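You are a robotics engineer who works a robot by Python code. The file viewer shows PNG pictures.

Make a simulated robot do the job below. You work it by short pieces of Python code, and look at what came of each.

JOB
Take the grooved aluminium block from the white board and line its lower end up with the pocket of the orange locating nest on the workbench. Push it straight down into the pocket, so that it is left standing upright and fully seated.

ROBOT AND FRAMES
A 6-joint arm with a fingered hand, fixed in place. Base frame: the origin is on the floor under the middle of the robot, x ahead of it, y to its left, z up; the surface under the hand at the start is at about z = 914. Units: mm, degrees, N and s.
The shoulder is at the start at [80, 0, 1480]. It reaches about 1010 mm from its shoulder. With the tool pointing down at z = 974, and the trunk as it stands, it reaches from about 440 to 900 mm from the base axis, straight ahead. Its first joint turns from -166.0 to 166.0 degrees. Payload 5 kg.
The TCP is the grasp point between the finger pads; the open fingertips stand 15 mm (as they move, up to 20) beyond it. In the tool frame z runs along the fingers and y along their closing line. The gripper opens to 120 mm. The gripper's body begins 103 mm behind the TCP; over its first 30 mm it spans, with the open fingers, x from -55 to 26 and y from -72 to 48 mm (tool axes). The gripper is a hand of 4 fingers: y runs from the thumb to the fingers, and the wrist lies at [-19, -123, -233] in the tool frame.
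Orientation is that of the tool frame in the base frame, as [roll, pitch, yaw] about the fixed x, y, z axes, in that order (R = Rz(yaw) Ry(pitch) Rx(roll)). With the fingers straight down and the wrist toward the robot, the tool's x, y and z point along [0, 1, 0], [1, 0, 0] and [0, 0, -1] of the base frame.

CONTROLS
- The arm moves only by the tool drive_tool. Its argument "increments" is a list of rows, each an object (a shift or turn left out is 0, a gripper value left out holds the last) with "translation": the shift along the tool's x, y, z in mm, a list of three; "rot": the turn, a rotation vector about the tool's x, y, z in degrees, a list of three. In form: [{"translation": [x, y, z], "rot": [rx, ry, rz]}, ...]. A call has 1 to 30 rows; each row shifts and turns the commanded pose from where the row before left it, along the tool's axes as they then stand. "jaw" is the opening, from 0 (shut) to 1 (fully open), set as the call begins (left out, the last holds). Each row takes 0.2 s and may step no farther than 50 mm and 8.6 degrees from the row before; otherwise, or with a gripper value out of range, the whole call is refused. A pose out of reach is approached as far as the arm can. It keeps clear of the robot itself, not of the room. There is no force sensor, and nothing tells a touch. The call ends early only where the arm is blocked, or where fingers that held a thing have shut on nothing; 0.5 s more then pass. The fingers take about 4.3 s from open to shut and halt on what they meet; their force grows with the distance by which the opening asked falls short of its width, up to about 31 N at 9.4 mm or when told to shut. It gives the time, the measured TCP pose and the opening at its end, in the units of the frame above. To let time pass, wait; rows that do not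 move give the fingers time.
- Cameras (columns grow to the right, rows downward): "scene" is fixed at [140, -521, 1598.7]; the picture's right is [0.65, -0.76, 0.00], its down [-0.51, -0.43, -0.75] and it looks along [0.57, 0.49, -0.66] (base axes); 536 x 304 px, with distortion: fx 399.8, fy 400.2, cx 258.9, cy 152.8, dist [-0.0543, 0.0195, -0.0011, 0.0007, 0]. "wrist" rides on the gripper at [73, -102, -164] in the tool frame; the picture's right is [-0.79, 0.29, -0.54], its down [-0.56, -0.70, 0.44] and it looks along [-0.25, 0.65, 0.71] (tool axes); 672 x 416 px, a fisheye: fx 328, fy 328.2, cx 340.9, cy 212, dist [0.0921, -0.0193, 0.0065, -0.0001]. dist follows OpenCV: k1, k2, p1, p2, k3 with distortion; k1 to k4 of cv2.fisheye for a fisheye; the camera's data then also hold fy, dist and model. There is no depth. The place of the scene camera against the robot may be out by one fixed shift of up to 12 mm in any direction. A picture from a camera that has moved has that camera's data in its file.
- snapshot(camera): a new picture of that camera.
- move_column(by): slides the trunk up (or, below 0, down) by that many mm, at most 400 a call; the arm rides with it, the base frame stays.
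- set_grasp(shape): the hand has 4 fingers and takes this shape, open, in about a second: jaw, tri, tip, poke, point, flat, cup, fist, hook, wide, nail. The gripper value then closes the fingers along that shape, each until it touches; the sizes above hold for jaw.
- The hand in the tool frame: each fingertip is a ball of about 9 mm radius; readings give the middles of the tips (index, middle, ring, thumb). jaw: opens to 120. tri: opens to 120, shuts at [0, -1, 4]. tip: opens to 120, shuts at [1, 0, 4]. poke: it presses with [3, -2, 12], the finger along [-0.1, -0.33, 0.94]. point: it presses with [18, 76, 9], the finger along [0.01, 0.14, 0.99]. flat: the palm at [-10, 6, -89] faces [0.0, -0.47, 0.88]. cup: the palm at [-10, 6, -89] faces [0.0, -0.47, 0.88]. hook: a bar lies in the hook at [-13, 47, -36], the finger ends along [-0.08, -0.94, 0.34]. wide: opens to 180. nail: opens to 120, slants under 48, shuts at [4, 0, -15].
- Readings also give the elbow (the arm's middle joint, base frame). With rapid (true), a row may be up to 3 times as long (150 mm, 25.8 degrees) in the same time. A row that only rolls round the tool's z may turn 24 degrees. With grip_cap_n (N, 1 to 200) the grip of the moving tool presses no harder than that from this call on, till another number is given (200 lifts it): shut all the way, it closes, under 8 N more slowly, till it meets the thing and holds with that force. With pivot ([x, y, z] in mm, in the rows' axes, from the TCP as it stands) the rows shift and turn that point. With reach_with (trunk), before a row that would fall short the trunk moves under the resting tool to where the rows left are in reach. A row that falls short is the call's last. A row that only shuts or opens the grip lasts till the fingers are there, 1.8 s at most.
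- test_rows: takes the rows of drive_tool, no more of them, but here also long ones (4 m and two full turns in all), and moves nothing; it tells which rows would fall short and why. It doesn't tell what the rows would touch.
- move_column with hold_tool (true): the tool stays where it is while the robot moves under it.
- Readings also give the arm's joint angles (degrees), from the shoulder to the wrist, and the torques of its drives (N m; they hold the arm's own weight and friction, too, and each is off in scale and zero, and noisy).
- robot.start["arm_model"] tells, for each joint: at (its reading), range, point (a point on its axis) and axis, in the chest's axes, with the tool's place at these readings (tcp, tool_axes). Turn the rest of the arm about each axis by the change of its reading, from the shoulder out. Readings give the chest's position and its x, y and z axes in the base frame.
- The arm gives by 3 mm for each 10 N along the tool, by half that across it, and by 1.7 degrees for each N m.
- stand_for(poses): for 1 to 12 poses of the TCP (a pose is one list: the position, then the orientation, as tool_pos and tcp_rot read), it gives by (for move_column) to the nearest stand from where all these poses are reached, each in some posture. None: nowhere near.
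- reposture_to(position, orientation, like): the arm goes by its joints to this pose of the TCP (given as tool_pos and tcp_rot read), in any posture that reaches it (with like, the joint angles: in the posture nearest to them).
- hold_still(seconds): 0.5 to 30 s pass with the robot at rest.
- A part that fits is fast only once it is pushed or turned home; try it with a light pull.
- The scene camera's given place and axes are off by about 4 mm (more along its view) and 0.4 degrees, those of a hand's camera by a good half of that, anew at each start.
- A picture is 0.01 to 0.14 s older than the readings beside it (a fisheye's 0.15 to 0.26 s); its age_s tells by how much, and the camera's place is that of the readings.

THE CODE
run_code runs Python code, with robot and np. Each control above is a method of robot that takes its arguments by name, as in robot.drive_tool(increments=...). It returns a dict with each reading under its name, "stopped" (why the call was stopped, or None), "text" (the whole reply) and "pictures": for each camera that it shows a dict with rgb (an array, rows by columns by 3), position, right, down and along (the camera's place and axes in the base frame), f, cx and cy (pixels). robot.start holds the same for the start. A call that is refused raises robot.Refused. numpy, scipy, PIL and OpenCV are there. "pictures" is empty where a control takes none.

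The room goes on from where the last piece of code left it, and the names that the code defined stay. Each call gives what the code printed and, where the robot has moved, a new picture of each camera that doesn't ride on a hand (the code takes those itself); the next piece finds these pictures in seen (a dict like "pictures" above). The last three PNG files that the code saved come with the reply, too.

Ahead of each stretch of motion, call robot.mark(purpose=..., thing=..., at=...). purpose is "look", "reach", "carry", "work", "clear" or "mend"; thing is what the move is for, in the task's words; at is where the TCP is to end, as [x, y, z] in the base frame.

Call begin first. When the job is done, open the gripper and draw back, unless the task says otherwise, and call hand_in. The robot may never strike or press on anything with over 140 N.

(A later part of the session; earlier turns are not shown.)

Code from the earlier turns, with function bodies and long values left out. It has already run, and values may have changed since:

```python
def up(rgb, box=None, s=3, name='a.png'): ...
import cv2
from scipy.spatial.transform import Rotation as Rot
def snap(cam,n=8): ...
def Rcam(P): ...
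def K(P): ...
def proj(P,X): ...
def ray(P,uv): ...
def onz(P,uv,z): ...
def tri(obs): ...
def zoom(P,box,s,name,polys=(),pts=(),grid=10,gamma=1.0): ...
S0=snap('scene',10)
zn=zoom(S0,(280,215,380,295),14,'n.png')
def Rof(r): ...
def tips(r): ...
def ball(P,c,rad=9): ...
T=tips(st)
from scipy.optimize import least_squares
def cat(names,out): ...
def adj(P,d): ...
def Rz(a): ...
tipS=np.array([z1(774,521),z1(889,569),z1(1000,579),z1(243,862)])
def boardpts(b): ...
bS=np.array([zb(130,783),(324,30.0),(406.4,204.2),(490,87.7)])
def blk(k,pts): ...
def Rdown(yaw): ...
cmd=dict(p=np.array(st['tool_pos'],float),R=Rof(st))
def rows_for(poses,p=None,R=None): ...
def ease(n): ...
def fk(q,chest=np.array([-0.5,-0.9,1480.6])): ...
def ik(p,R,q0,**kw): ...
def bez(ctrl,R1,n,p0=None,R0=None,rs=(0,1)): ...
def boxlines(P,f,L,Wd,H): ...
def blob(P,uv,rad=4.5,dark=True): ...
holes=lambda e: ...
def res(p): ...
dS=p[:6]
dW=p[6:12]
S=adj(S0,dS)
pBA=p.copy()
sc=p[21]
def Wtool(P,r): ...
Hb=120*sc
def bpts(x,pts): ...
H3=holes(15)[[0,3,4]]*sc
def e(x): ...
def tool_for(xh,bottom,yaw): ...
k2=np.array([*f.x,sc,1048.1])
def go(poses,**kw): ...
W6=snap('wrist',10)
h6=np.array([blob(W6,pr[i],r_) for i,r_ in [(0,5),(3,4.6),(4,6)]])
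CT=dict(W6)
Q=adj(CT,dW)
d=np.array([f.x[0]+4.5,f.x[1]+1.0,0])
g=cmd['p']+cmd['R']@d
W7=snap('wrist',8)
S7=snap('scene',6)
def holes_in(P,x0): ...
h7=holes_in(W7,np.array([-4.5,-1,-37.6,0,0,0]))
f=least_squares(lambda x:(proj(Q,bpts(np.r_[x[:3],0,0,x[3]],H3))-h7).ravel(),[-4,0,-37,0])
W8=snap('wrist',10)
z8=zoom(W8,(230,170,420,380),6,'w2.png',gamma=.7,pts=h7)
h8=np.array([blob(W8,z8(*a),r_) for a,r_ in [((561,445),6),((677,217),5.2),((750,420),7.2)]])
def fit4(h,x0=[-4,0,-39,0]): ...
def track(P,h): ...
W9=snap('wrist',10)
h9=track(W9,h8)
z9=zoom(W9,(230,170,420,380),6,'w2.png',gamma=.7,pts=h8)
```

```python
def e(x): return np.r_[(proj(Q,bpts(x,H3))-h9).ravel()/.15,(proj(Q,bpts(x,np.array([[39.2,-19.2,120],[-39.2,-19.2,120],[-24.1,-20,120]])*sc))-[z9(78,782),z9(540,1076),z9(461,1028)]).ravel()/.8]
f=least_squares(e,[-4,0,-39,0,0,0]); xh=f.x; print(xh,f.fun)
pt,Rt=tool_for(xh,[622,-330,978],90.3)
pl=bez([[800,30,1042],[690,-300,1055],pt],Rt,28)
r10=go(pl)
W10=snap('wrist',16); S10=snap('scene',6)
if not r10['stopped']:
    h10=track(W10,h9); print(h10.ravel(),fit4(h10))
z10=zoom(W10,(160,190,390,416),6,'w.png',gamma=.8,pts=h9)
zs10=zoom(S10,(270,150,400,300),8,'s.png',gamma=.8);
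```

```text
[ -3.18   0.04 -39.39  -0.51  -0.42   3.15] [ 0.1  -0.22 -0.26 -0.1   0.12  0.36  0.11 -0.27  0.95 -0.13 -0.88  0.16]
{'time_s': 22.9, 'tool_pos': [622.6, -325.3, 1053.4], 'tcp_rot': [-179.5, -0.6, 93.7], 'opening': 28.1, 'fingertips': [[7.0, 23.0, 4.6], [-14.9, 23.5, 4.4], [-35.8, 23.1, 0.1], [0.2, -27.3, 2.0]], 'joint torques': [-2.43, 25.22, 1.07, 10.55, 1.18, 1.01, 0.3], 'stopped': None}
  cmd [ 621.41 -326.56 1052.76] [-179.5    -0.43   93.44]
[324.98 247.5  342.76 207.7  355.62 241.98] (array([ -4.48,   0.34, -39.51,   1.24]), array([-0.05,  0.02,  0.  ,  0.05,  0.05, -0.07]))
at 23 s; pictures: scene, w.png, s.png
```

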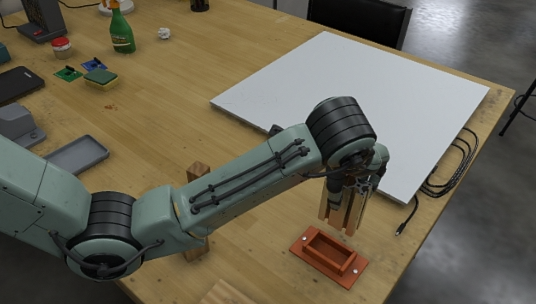

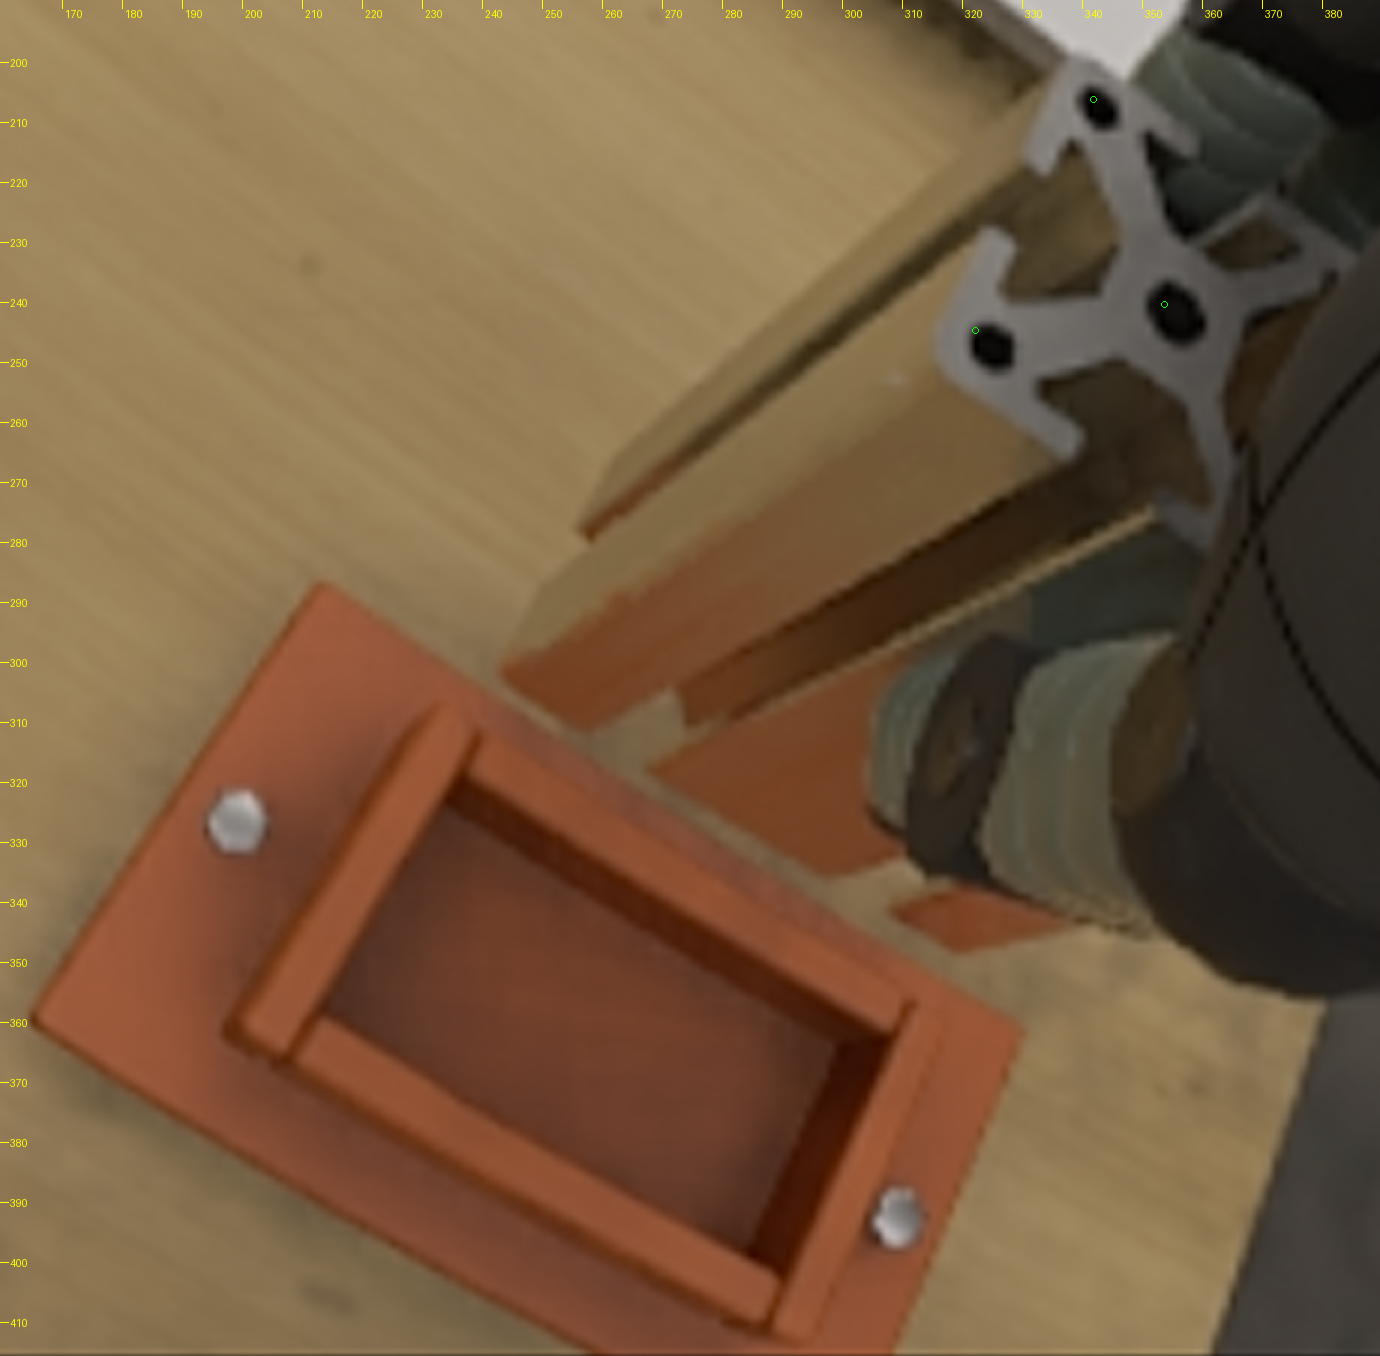

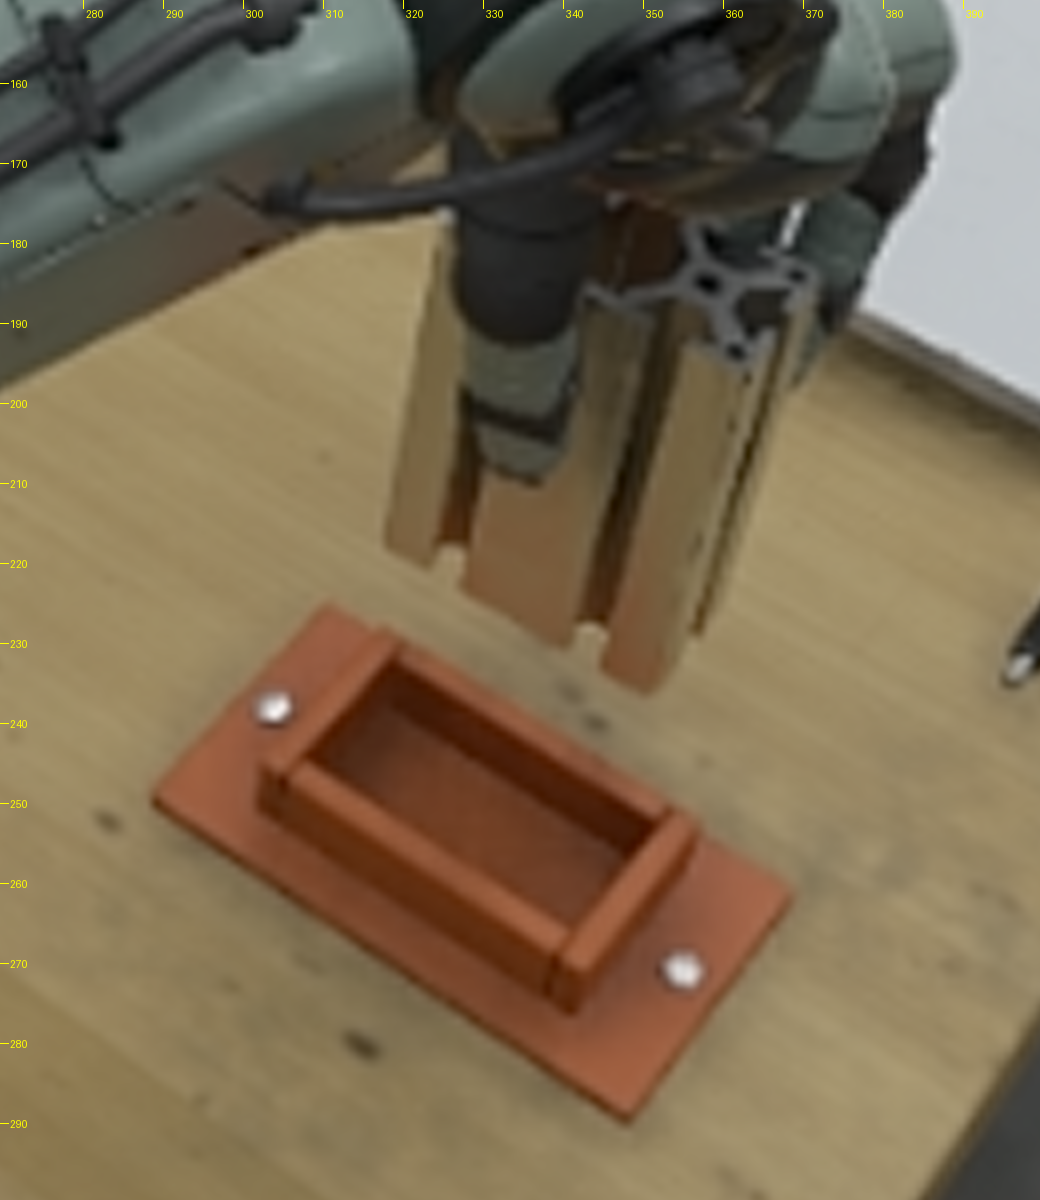

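```python
zA=zoom(W10,(160,280,340,416),9,'w.png',gamma=.8)
zB=zoom(S10,(305,170,380,245),15,'s.png',gamma=.8)
zC=zoom(W10,(230,250,350,360),11,'w2.png',gamma=.8)
```

```text
at 23 s; pictures: w.png, s.png, w2.png
```

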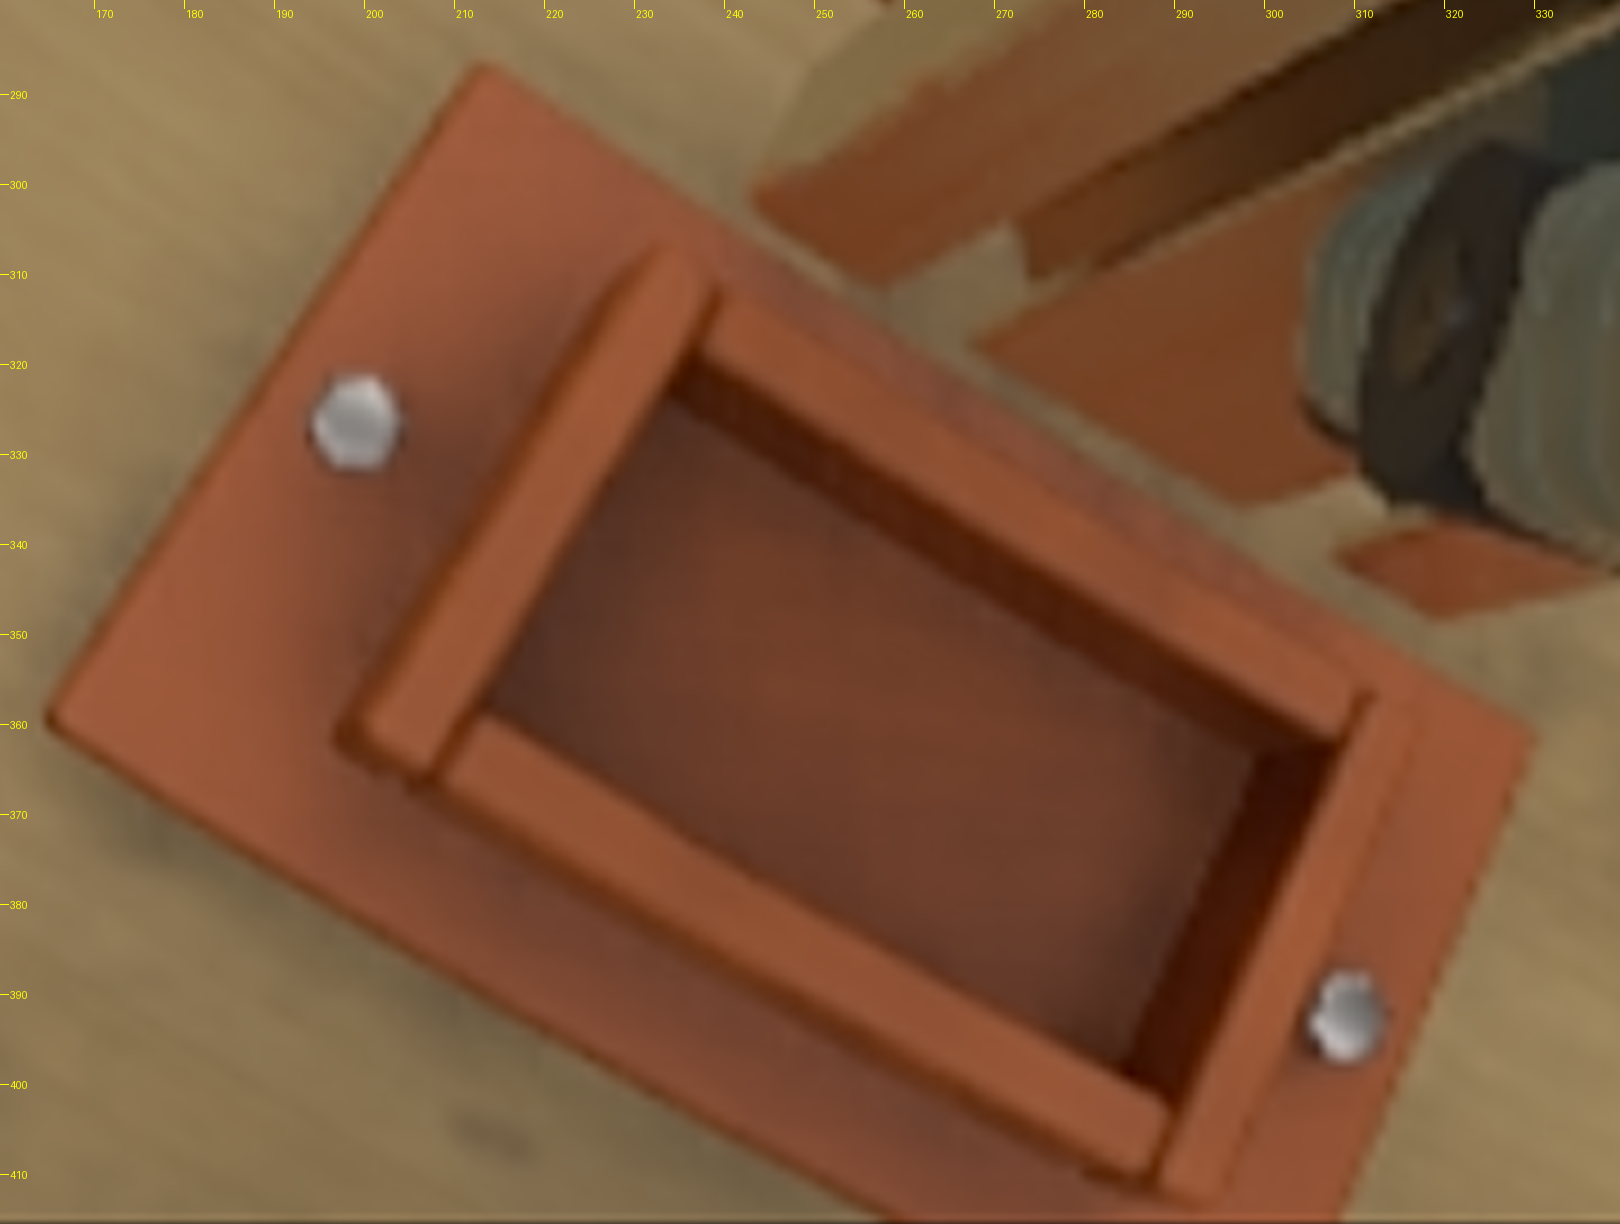

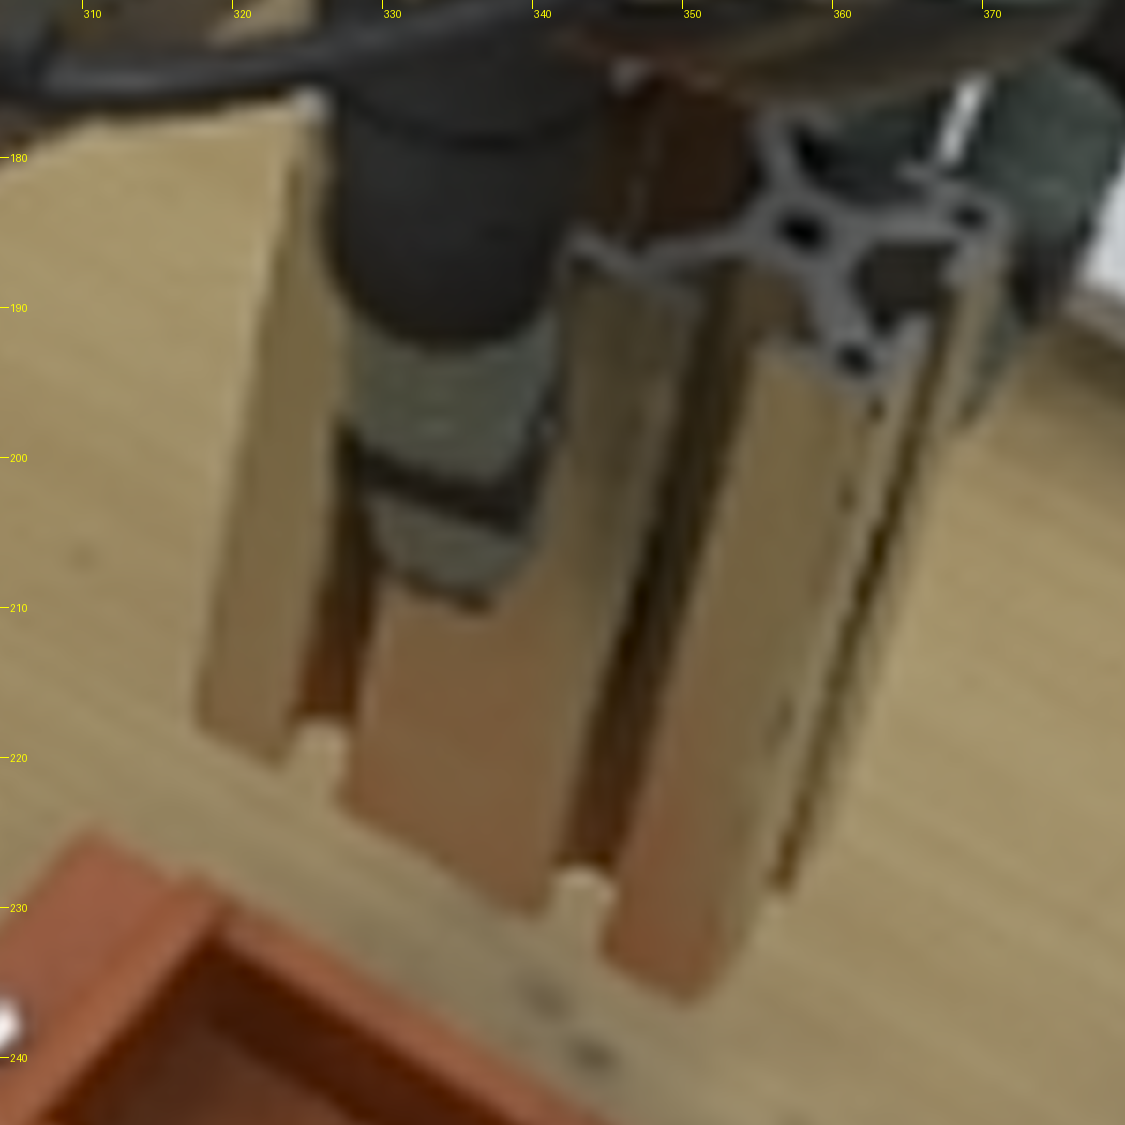

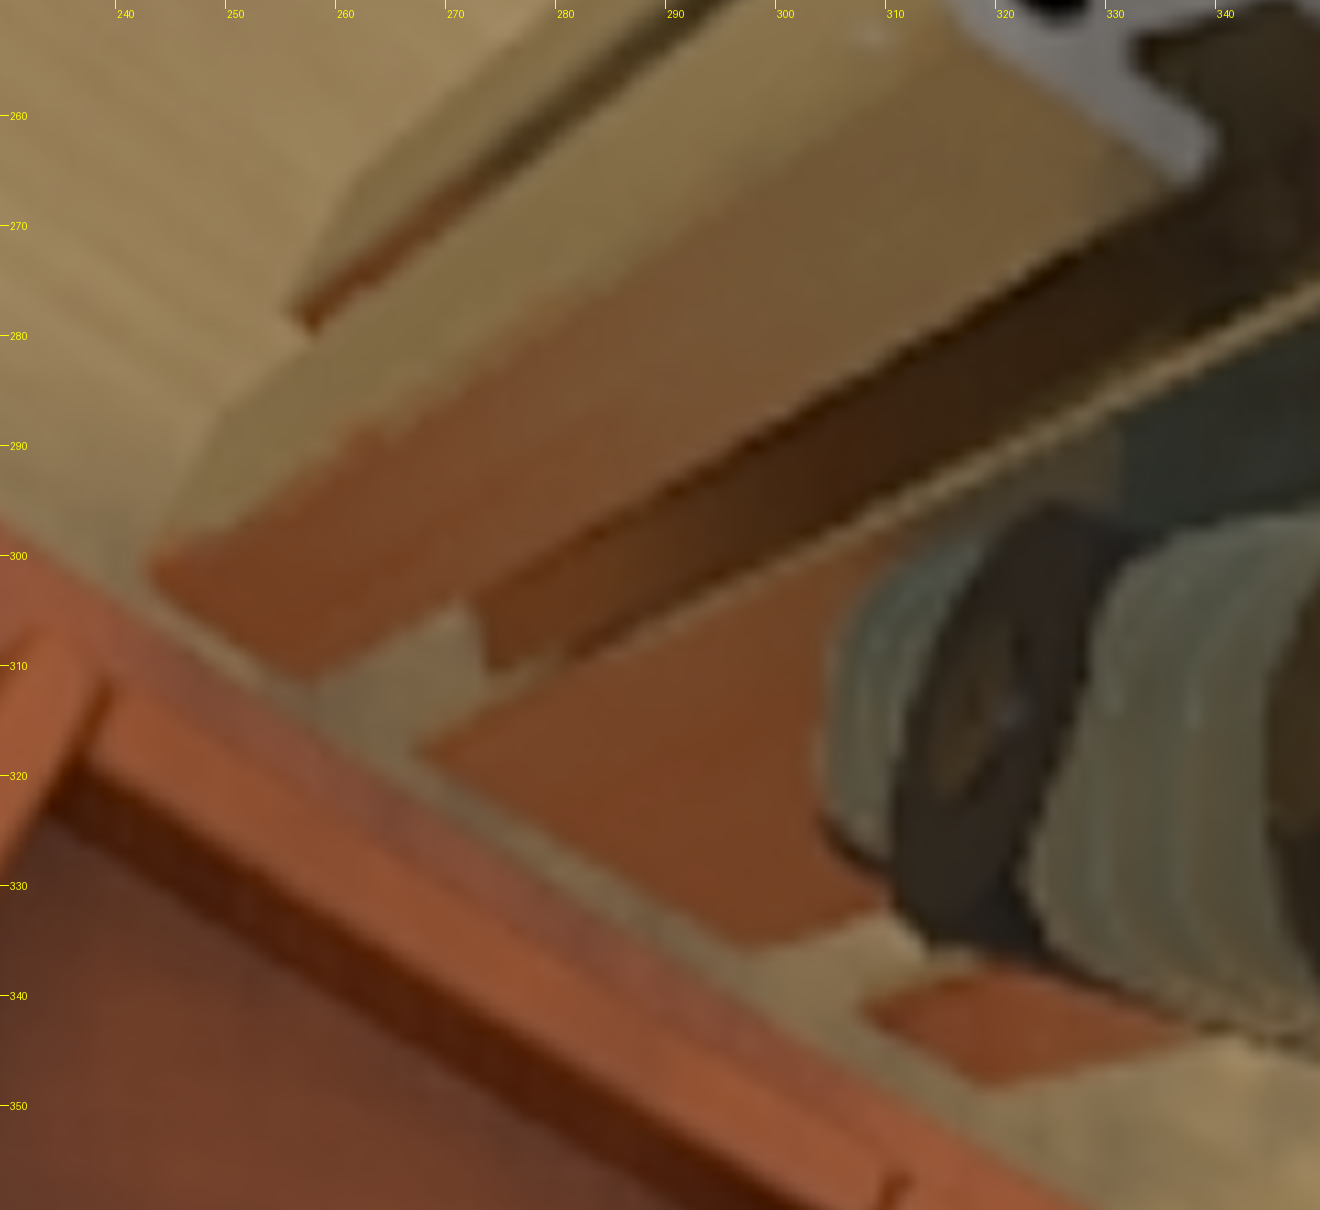

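```python
G0=dict(nx=584.,ny=-339.6,zr=938.,nyaw=90.2,a=39.,b=20.,t=9.,D=20.,Df=20.,PL=69.,PW=39.5,sL=60.,sZ=18.,c=1.0,sc=sc,g=4.1,rc=2.5,H=120.)
Gsd=dict(nx=50,ny=50,zr=50,nyaw=10,a=5,b=5,t=5,D=10,Df=10,PL=10,PW=10,sL=10,sZ=10,c=.5,sc=.004,g=.5,rc=1,H=2)
GK=list(G0)
def seg(A,B,n): return np.linspace(np.array(A,float),np.array(B,float),n)
def rounded(Cl,rad,nrm,axis,cam,kind):
    nrm=np.array(nrm,float); nrm/=np.linalg.norm(nrm)
    if kind=='crease': return Cl+rad*nrm
    n=np.cross(Cl-cam,axis); n/=np.linalg.norm(n,axis=1)[:,None]; n*=np.sign(n@nrm)[:,None]; return Cl+rad*n
def nest_edges(G,P):
    R=Rdown(G['nyaw']); o=np.array([G['nx'],G['ny'],G['zr']]); cam=R.T@(P['position']-o)
    a,b,t,c,D,Df,PL,PW=[G[k_] for k_ in 'a b t c D Df PL PW'.split()]; E={}
    wr=P['model']=='fisheye'; s=-1 if wr else 1   # s: side whose inner wall is seen
    X=[1,0,0];Y=[0,1,0]
    E['far_top']=rounded(seg([-32,b+c,c],[32,b+c,c],9),c,[0,-1,-1],X,cam,'crease')
    E['far_floor']=seg([-26,b,Df],[28,b,Df],7)
    E['end_top']=rounded(seg([s*(a+c),-14,c],[s*(a+c),14,c],6),c,[-s,0,-1],Y,cam,'crease')
    if wr: E['end_floor']=seg([s*a,-12,Df],[s*a,15,Df],5)
    E['near_in']=rounded(seg([-30,-b-c,c],[30,-b-c,c],9),c,[0,1,-1],X,cam,'sil')
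    E['end_in']=rounded(seg([-s*(a+c),-14,c],[-s*(a+c),12,c],6),c,[s,0,-1],Y,cam,'sil')
    E['near_out']=rounded(seg([-32,-b-t+c,c],[32,-b-t+c,c],9),c,[0,-1,-1],X,cam,'crease')
    E['end_out']=rounded(seg([-s*(a+t-c),-20,c],[-s*(a+t-c),20,c],6),c,[-s,0,-1],Y,cam,'crease')
    E['pl_far1']=seg([54,PW,D],[65,PW,D],3); E['pl_far2']=seg([-65,PW,D],[-56,PW,D],3)
    E['pl_end']=seg([s*PL,-12 if wr else -34,D],[s*PL,34,D],6)
    E['pl_end2']=seg([-s*PL,-34,D],[-s*PL,34,D],6)
    E['pl_near']=seg([-20 if wr else -62,-PW,D],[62,-PW,D],9)
    pts=np.array([[G['sL'],0,G['sZ']],[-G['sL'],0,G['sZ']]])
    return {k_:o+v@R.T for k_,v in E.items()},o+pts@R.T
def Rblk(x): return Rot.from_rotvec([x[3],x[4],0],degrees=True).as_matrix()@Rdown(x[5])
def blk_edges(G,x,P):   # x: middle of the lower end (base), tilt about base x,y, yaw
    R=Rblk(x); s_=G['sc']; H=G['H']; g=G['g']; rc=G['rc']; o=x[:3]-R[:,2]*H*s_; cam=R.T@(P['position']-o)/s_; E={}; Z=[0,0,1]
    E['b1']=seg([27,-20,H],[35,-20,H],3); E['b2']=seg([-12,-20,H],[12,-20,H],5); E['b3']=seg([-35,-20,H],[-27,-20,H],3)
    if P['model']=='fisheye':
        E['l1']=seg([40,-15,H],[40,-7,H],2); E['l2']=seg([40,9,H],[40,15,H],2)
        E['vfl']=rounded(seg([40-rc,20-rc,15],[40-rc,20-rc,112],8),rc,[1,1,0],Z,cam,'sil')
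        E['vnr']=rounded(seg([-40+rc,-20+rc,102],[-40+rc,-20+rc,116],4),rc,[-1,-1,0],Z,cam,'sil')
        E['g1']=seg([20+g,-20,8],[20+g,-20,85],8); E['g1b']=seg([20+g,-20,104],[20+g,-20,115],3)
        E['g2']=seg([-20+g,-20,110],[-20+g,-20,116],2)
        E['gl']=seg([40,-g,8],[40,-g,100],8)
        E['t1']=seg([27,-20,0],[35,-20,0],3); E['t2']=seg([40,-15,0],[40,-7,0],2); E['t3']=seg([40,7,0],[40,15,0],2)
        pts=holes(15)[[0,3,4]]
    else:
        E['vnl']=rounded(seg([40-rc,-20+rc,40],[40-rc,-20+rc,112],7),rc,[1,-1,0],Z,cam,'sil')
        E['vfr']=rounded(seg([-40+rc,20-rc,50],[-40+rc,20-rc,112],5),rc,[-1,1,0],Z,cam,'sil')
        E['g1']=seg([20-g,-20,88],[20-g,-20,100],2); E['g2']=seg([-20-g,-20,20],[-20-g,-20,100],7)
        pts=holes(15)[[1,2,5]]
    return {k_:o+s_*v@R.T for k_,v in E.items()},o+s_*pts@R.T
def find_edges(P,E,rng=1.6,skip=(),ming=4):
    out={}; o=np.arange(-rng-1,rng+1.01,.1); al=np.arange(-1.5,1.51,.5)
    for nm,X in E.items():
        if nm in skip: continue
        uv=proj(P,X); t=np.gradient(uv,axis=0); t/=np.linalg.norm(t,axis=1)[:,None]; n=np.c_[-t[:,1],t[:,0]]; L=[]
        for i in range(len(uv)):
            q=uv[i]+o[:,None,None]*n[i]+al[None,:,None]*t[i]
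            if q[...,1].max()>P['avg'].shape[0]-1: continue
            v=np.stack([cv2.remap(P['avg'][...,ch].astype(np.float32),q[...,0].astype(np.float32),q[...,1].astype(np.float32),cv2.INTER_CUBIC).mean(1) for ch in range(3)],1)
            gr=np.linalg.norm(v[10:]-v[:-10],axis=1); oo=o[5:-5]; m=np.abs(oo)<=rng; j=np.argmax(gr*m)
            if gr[j]<ming or abs(oo[j])>rng-.05: continue
            w=np.clip(gr-.7*gr[j],0,None)*(np.abs(oo-oo[j])<.9); L.append((i,uv[i]+n[i]*(w@oo)/w.sum(),n[i]))
        if L: out[nm]=(np.array([l[0] for l in L]),np.array([l[1] for l in L]),np.array([l[2] for l in L]))
    return out
def unpack(z,views):
    G=dict(zip(GK,z[:len(GK)])); n=len(GK); return G,z[n:n+6],z[n+6:].reshape(len(views),12)
def eres(P,E,M,sig,soft=()):
    return [((proj(P,E[nm][i])-uv)*n).sum(1)/(sig*(2.5 if nm in soft else 1)) for nm,(i,uv,n) in M.items()]
SOFT=('pl_end2','pl_near','near_out','end_out')
def allres(z,views):
    G,ds,V=unpack(z,views); r=[np.array([(G[k_]-G0[k_])/Gsd[k_] for k_ in GK])]
    Sx=adj(S0,ds)
    r+=[(ds-dS)/[3,3,4,.2,.2,.15],(proj(Sx,T)-tipS).ravel()/.6,(proj(Sx,boardpts(pBA[12:18]))-bS).ravel()/.6]
    E,pt_=nest_edges(G,Sx); r+=eres(Sx,E,NS['M'],.2,SOFT[:2])+[(proj(Sx,pt_)-NS['pts']).ravel()/.25]
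    for v,x in zip(views,V):
        Wx=adj(v['W'],dW+x[:6]); r+=[x[:6]/[1.2,1.2,1.2,.15,.15,.15]]
        E,pt_=nest_edges(G,Wx); r+=eres(Wx,E,v['Mn'],.3,SOFT)+[(proj(Wx,pt_[:len(v['scr'])])-v['scr']).ravel()/.3]
        E,pt_=blk_edges(G,x[6:],Wx); r+=eres(Wx,E,v['Mb'],.3)+[(proj(Wx,pt_)-v['h']).ravel()/.12]
        E,pt_=blk_edges(G,x[6:],Sx); r+=eres(Sx,E,v['Ms'],.25)
        if v.get('hs') is not None: r+=[(proj(Sx,pt_)-v['hs']).ravel()/.15]
    return np.concatenate(r)
def measure(z,views,rng):
    G,ds,V=unpack(z,views); Sx=adj(S0,ds); NS['M']=find_edges(Sx,nest_edges(G,Sx)[0],min(rng,1.3))
    for v,x in zip(views,V):
        Wx=adj(v['W'],dW+x[:6]); Sv=adj(v['S'],ds)
        v['Mn']=find_edges(Wx,nest_edges(G,Wx)[0],rng,v.get('skn',())); v['Mb']=find_edges(Wx,blk_edges(G,x[6:],Wx)[0],rng,v.get('skb',())); v['Ms']=find_edges(Sv,blk_edges(G,x[6:],Sv)[0],min(rng,1.3),v.get('sks',()))
def report(f,views):
    G,ds,V=unpack(f.x,views); print({k_:round(float(v),3) for k_,v in G.items()}); print('dS',ds,'rms',np.sqrt(np.mean(f.fun**2)),len(f.fun))
    for x in V: print('cam',x[:6],'blk',x[6:],' REL',x[6:9]-[G['nx'],G['ny'],G['zr']],'yaw',round(x[11]-G['nyaw'],2))
def show(z,views,i,wb=(160,190,390,416),sb=(280,170,385,295)):
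    G,ds,V=unpack(z,views); v=views[i]; x=V[i]; Wx=adj(v['W'],dW+x[:6]); Sv=adj(v['S'],ds)
    for P,box,s_,nm,Ms in((Wx,wb,6,'w.png',(v['Mn'],v['Mb'])),(Sv,sb,11,'s.png',(NS['M'],v['Ms']))):
        pl=[proj(P,X) for E in (nest_edges(G,P)[0],blk_edges(G,x[6:],P)[0]) for X in E.values()]
        zoom(P,box,s_,nm,gamma=.8,polys=pl,pts=[u for M in Ms for m in M.values() for u in m[1]])
def screw(P,uv,rad):
    Pq=dict(P); Pq['avg']=np.clip(P['avg'][...,2:3],0,110); return blob(Pq,uv,rad,dark=False)
NS=dict(pts=np.array([screw(S0,zn(339,328),3.4),screw(S0,zn(1055,790),3.6)]),M={})
v10=dict(W=W10,S=S10,h=h10,hs=np.array([blob(S10,zB(*a),r_) for a,r_ in [((853,359),1.8),((969,216),1.8),((801,230),2.4)]]),
         scr=np.array([screw(W10,zA(356,424),7.5),screw(W10,zA(1347,1017),7)]),Mn={},Mb={},Ms={})
views=[v10]
z=np.r_[[G0[k_] for k_ in GK],dS,np.zeros(6),623,-329,978,0,0,92]
# coarse start from hand-picked corners
def res0(z):
    G,ds,V=unpack(z,views); x=V[0]; Wx=adj(W10,dW+x[:6]); Sx=adj(S0,ds); R=Rdown(G['nyaw']); o=np.array([G['nx'],G['ny'],G['zr']]); a,b,PL,PW,D=[G[k_] for k_ in('a','b','PL','PW','D')]
    N=o+np.array([[a,-b,0],[-a,-b,0],[-a,b,0],[a,b,0],[PL,-PW,D],[-PL,PW,D],[PL,PW,D],[-PL,-PW,D],[-a,b,G['Df']],[a+G['t'],-b-G['t'],0]])@R.T
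    B=x[6:9]+sc*np.array([[15.9,-20,0],[-24.1,-20,0]])@Rblk(x[6:]).T
    return np.r_[allres(z,views),(proj(Wx,N[[0,1,2,3,4,5,6,8,9]])-[zA(*q) for q in[(480,708),(1178,1105),(1338,748),(698,355),(52,715),(1538,738),(484,58),(1260,755),(354,725)]]).ravel()/.7,
      (proj(Sx,N[:8])-[zn(390,420),zn(865,722),zn(1020,522),zn(550,240),zn(125,482),zn(1252,650),zn(435,143),zn(960,1045)]).ravel()/.6,
      (proj(Wx,B)-[zC(412,750),zC(853,1010)]).ravel()/.6,(proj(Sx,B)-[zB(333,805),zB(597,955)]).ravel()/.5]
f=least_squares(res0,z,x_scale='jac'); report(f,views); z=f.x
for rng in (1.6,1.2):
    measure(z,views,rng); f=least_squares(allres,z,args=(views,),loss='soft_l1',x_scale='jac'); z=f.x; report(f,views)
show(z,views,0)
```

```text
{'nx': 582.255, 'ny': -339.435, 'zr': 940.651, 'nyaw': 90.117, 'a': 38.306, 'b': 19.662, 't': 8.252, 'D': 22.385, 'Df': 18.146, 'PL': 69.303, 'PW': 39.194, 'sL': 59.999, 'sZ': 19.556, 'c': 1.0, 'sc': 0.949, 'g': 4.1, 'rc': 2.5, 'H': 119.541}
dS [ 7.25 -3.18  3.09 -0.5   0.35  0.28] rms 0.5207801035229662 108
cam [ 1.03 -0.95  0.56  0.14  0.26 -0.12] blk [ 622.6  -329.34  979.4     0.49    0.52   92.44]  REL [40.35 10.1  38.75] yaw 2.33
{'nx': 582.67, 'ny': -339.26, 'zr': 940.341, 'nyaw': 90.345, 'a': 39.327, 'b': 20.168, 't': 6.965, 'D': 22.211, 'Df': 20.567, 'PL': 70.33, 'PW': 40.035, 'sL': 60.032, 'sZ': 18.931, 'c': -0.056, 'sc': 0.95, 'g': 4.584, 'rc': 2.731, 'H': 121.261}
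dS [ 7.18 -3.6   3.57 -0.52  0.38  0.25] rms 0.841097425897173 304
cam [ 0.34 -0.85  0.08  0.29  0.42 -0.16] blk [ 623.39 -328.95  977.81    0.47    0.14   92.42]  REL [40.72 10.31 37.46] yaw 2.08
{'nx': 583.515, 'ny': -338.679, 'zr': 939.045, 'nyaw': 90.378, 'a': 39.521, 'b': 20.345, 't': 6.742, 'D': 23.391, 'Df': 20.799, 'PL': 70.849, 'PW': 40.717, 'sL': 60.24, 'sZ': 18.981, 'c': -0.571, 'sc': 0.951, 'g': 4.559, 'rc': 2.597, 'H': 121.831}
dS [ 7.39 -3.94  3.81 -0.54  0.36  0.27] rms 0.8382700430274389 313
cam [ 0.59 -0.62  0.1   0.5   0.29 -0.06] blk [ 624.21 -328.35  976.87    0.65   -0.04   92.49]  REL [40.7  10.33 37.83] yaw 2.12
at 23 s; pictures: w.png, s.png
```

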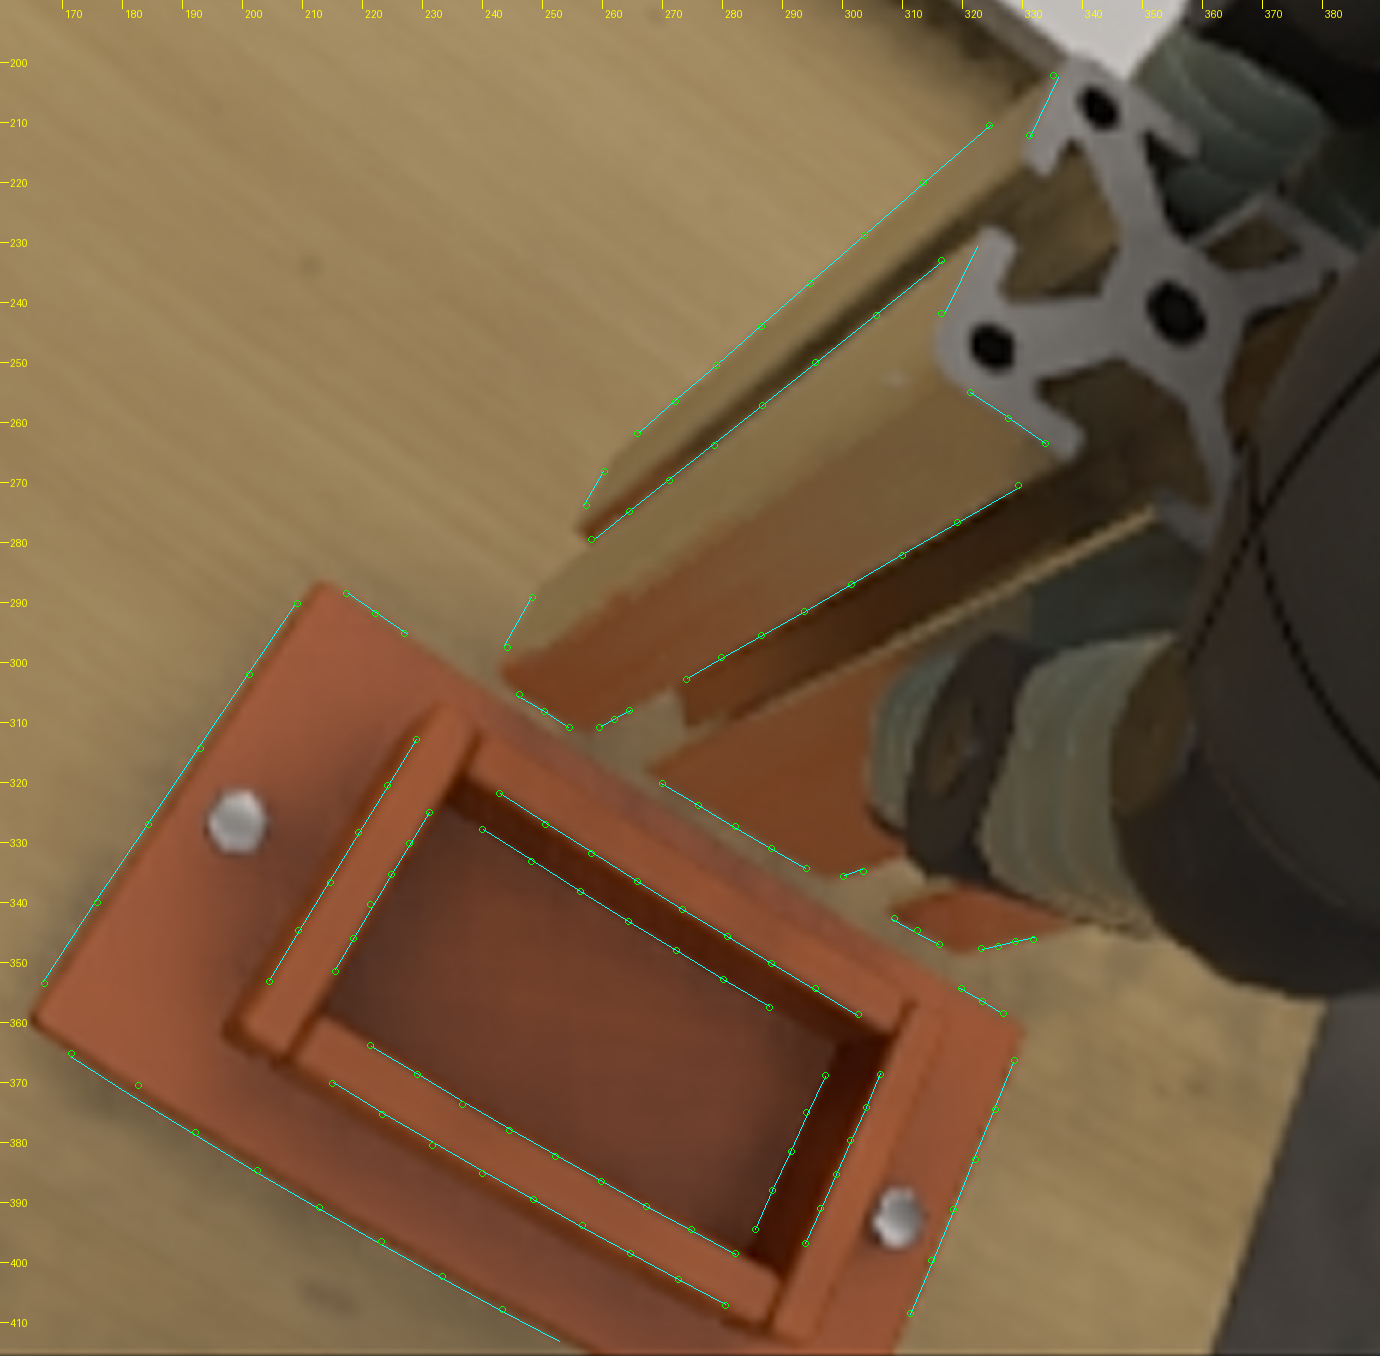

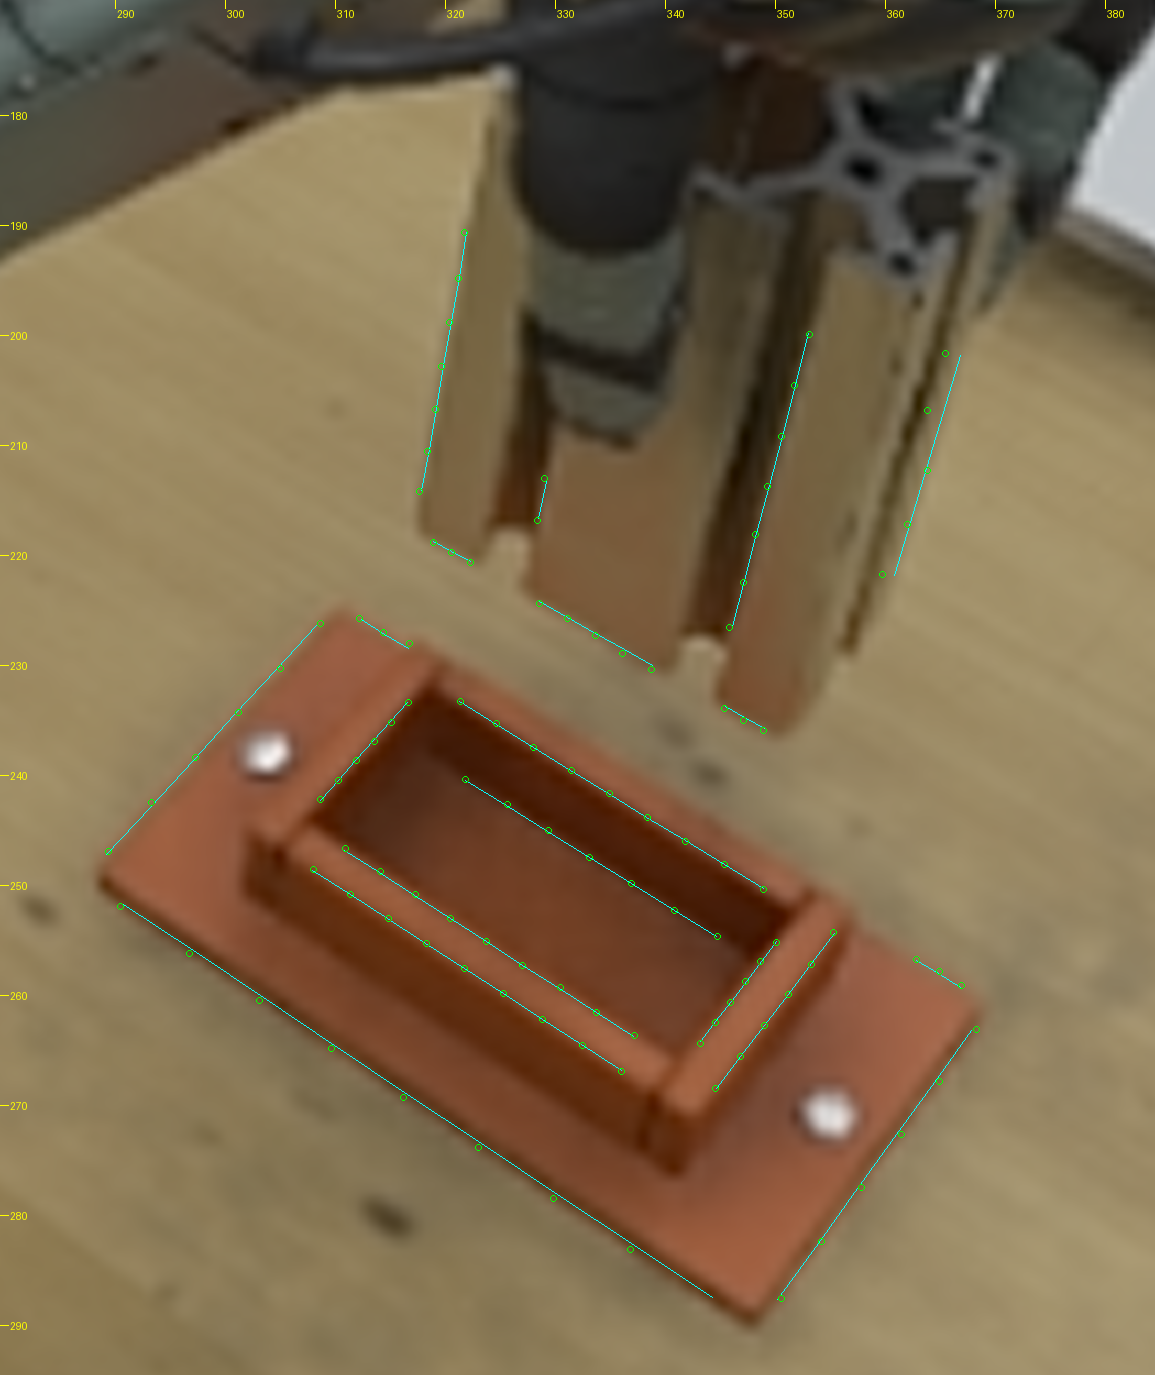

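```python
_ne=nest_edges
def nest_edges(G,P):
    E,pt_=_ne(G,P); E.pop('pl_near'); E.pop('pl_end2')
    if P['model']!='fisheye': E['pl_far1']=seg(E['pl_far1'][1],E['pl_far1'][2],2)
    return E,pt_
v10['sks']=('vfr',); Gsd['H']=.8; Gsd['c']=.3; G0['c']=.7
for rng in (1.2,1.2):
    measure(z,views,rng); f=least_squares(allres,z,args=(views,),loss='soft_l1',x_scale='jac'); z=f.x; report(f,views)
def correction(z,views,dz,tilt=1.0):
    G,ds,V=unpack(z,views); x=V[-1][6:]; r=views[-1]['r']
    xt=np.r_[G['nx'],G['ny'],G['zr']+dz,x[3:5]*(1-tilt),G['nyaw']]
    dR=Rblk(xt)@Rblk(x).T; lever=np.array(r['tool_pos'])-x[:3]
    return cmd['p']+(xt[:3]+dR@lever)-(x[:3]+lever), dR@cmd['R']
v10['r']=r10
pt,Rt=correction(z,views,5.0); print(pt,Rot.from_matrix(Rt).as_euler('xyz',degrees=True))
robot.mark(purpose='carry',thing='grooved aluminium block',at=pt.tolist())
r11=go(bez([[pt[0],pt[1],pt[2]+24],pt],Rt,9))
def newview(r,z,views,**kw):
    W=snap('wrist',16); Sn=snap('scene',8); G,ds,V=unpack(z,views); x=V[-1].copy(); r0=views[-1]['r']
    dR=Rof(r)@Rof(r0).T; x[6:9]=np.array(r['tool_pos'])+dR@(x[6:9]-r0['tool_pos']); Rn=dR@Rblk(x[6:])
    x[9:12]=least_squares(lambda a:(Rblk(np.r_[0,0,0,a])-Rn).ravel(),x[9:12]).x
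    v=dict(W=W,S=Sn,r=r,h=track(W,views[-1]['h']),Mn={},Mb={},Ms={},**kw)
    return v,x
v11,x11=newview(r11,z,views); print(v11['h'].ravel(),fit4(v11['h']))
zA=zoom(v11['W'],(180,190,390,400),7,'w.png',gamma=.8,pts=v11['h'])
zB=zoom(v11['S'],(280,185,385,295),12,'s.png',gamma=.8)
```

```text
{'nx': 582.058, 'ny': -339.389, 'zr': 941.229, 'nyaw': 90.325, 'a': 39.224, 'b': 20.056, 't': 7.092, 'D': 22.015, 'Df': 20.357, 'PL': 70.045, 'PW': 39.877, 'sL': 59.898, 'sZ': 18.89, 'c': 0.252, 'sc': 0.95, 'g': 4.573, 'rc': 2.692, 'H': 120.922}
dS [ 7.45 -2.79  3.86 -0.47  0.36  0.26] rms 0.6203923419647827 279
cam [ 0.31 -0.97 -0.09  0.18  0.47 -0.16] blk [ 623.   -329.3   978.12    0.41    0.22   92.31]  REL [40.94 10.09 36.89] yaw 1.99
{'nx': 582.06, 'ny': -339.381, 'zr': 941.22, 'nyaw': 90.327, 'a': 39.224, 'b': 20.057, 't': 7.089, 'D': 22.076, 'Df': 20.357, 'PL': 70.109, 'PW': 39.903, 'sL': 59.899, 'sZ': 18.888, 'c': 0.264, 'sc': 0.95, 'g': 4.57, 'rc': 2.704, 'H': 120.938}
dS [ 7.45 -2.8   3.87 -0.47  0.36  0.27] rms 0.6212062855414482 279
cam [ 0.32 -0.98 -0.09  0.18  0.47 -0.16] blk [ 623.01 -329.29  978.1     0.41    0.22   92.31]  REL [40.95 10.09 36.88] yaw 1.99
[ 580.33 -336.09 1020.86] [-179.69   -0.01   91.46]
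{'time_s': 25.0, 'tool_pos': [581.6, -334.8, 1022.3], 'tcp_rot': [-179.4, -0.1, 91.7], 'opening': 28.1, 'fingertips': [[8.0, 23.7, 4.9], [-14.0, 22.8, 4.0], [-36.4, 22.0, -0.2], [-0.8, -27.8, 3.1]], 'joint torques': [-2.74, 23.49, 1.02, 12.28, 1.2, 1.17, 0.11], 'stopped': None}
  cmd [ 580.33 -336.09 1020.86] [-179.69   -0.01   91.46]
[323.88 247.59 341.92 207.82 354.8  241.92] (array([ -4.06,   0.06, -39.38,   1.28]), array([ 0.04, -0.03, -0.02, -0.04, -0.02,  0.06]))
at 25 s; pictures: scene, w.png, s.png
```

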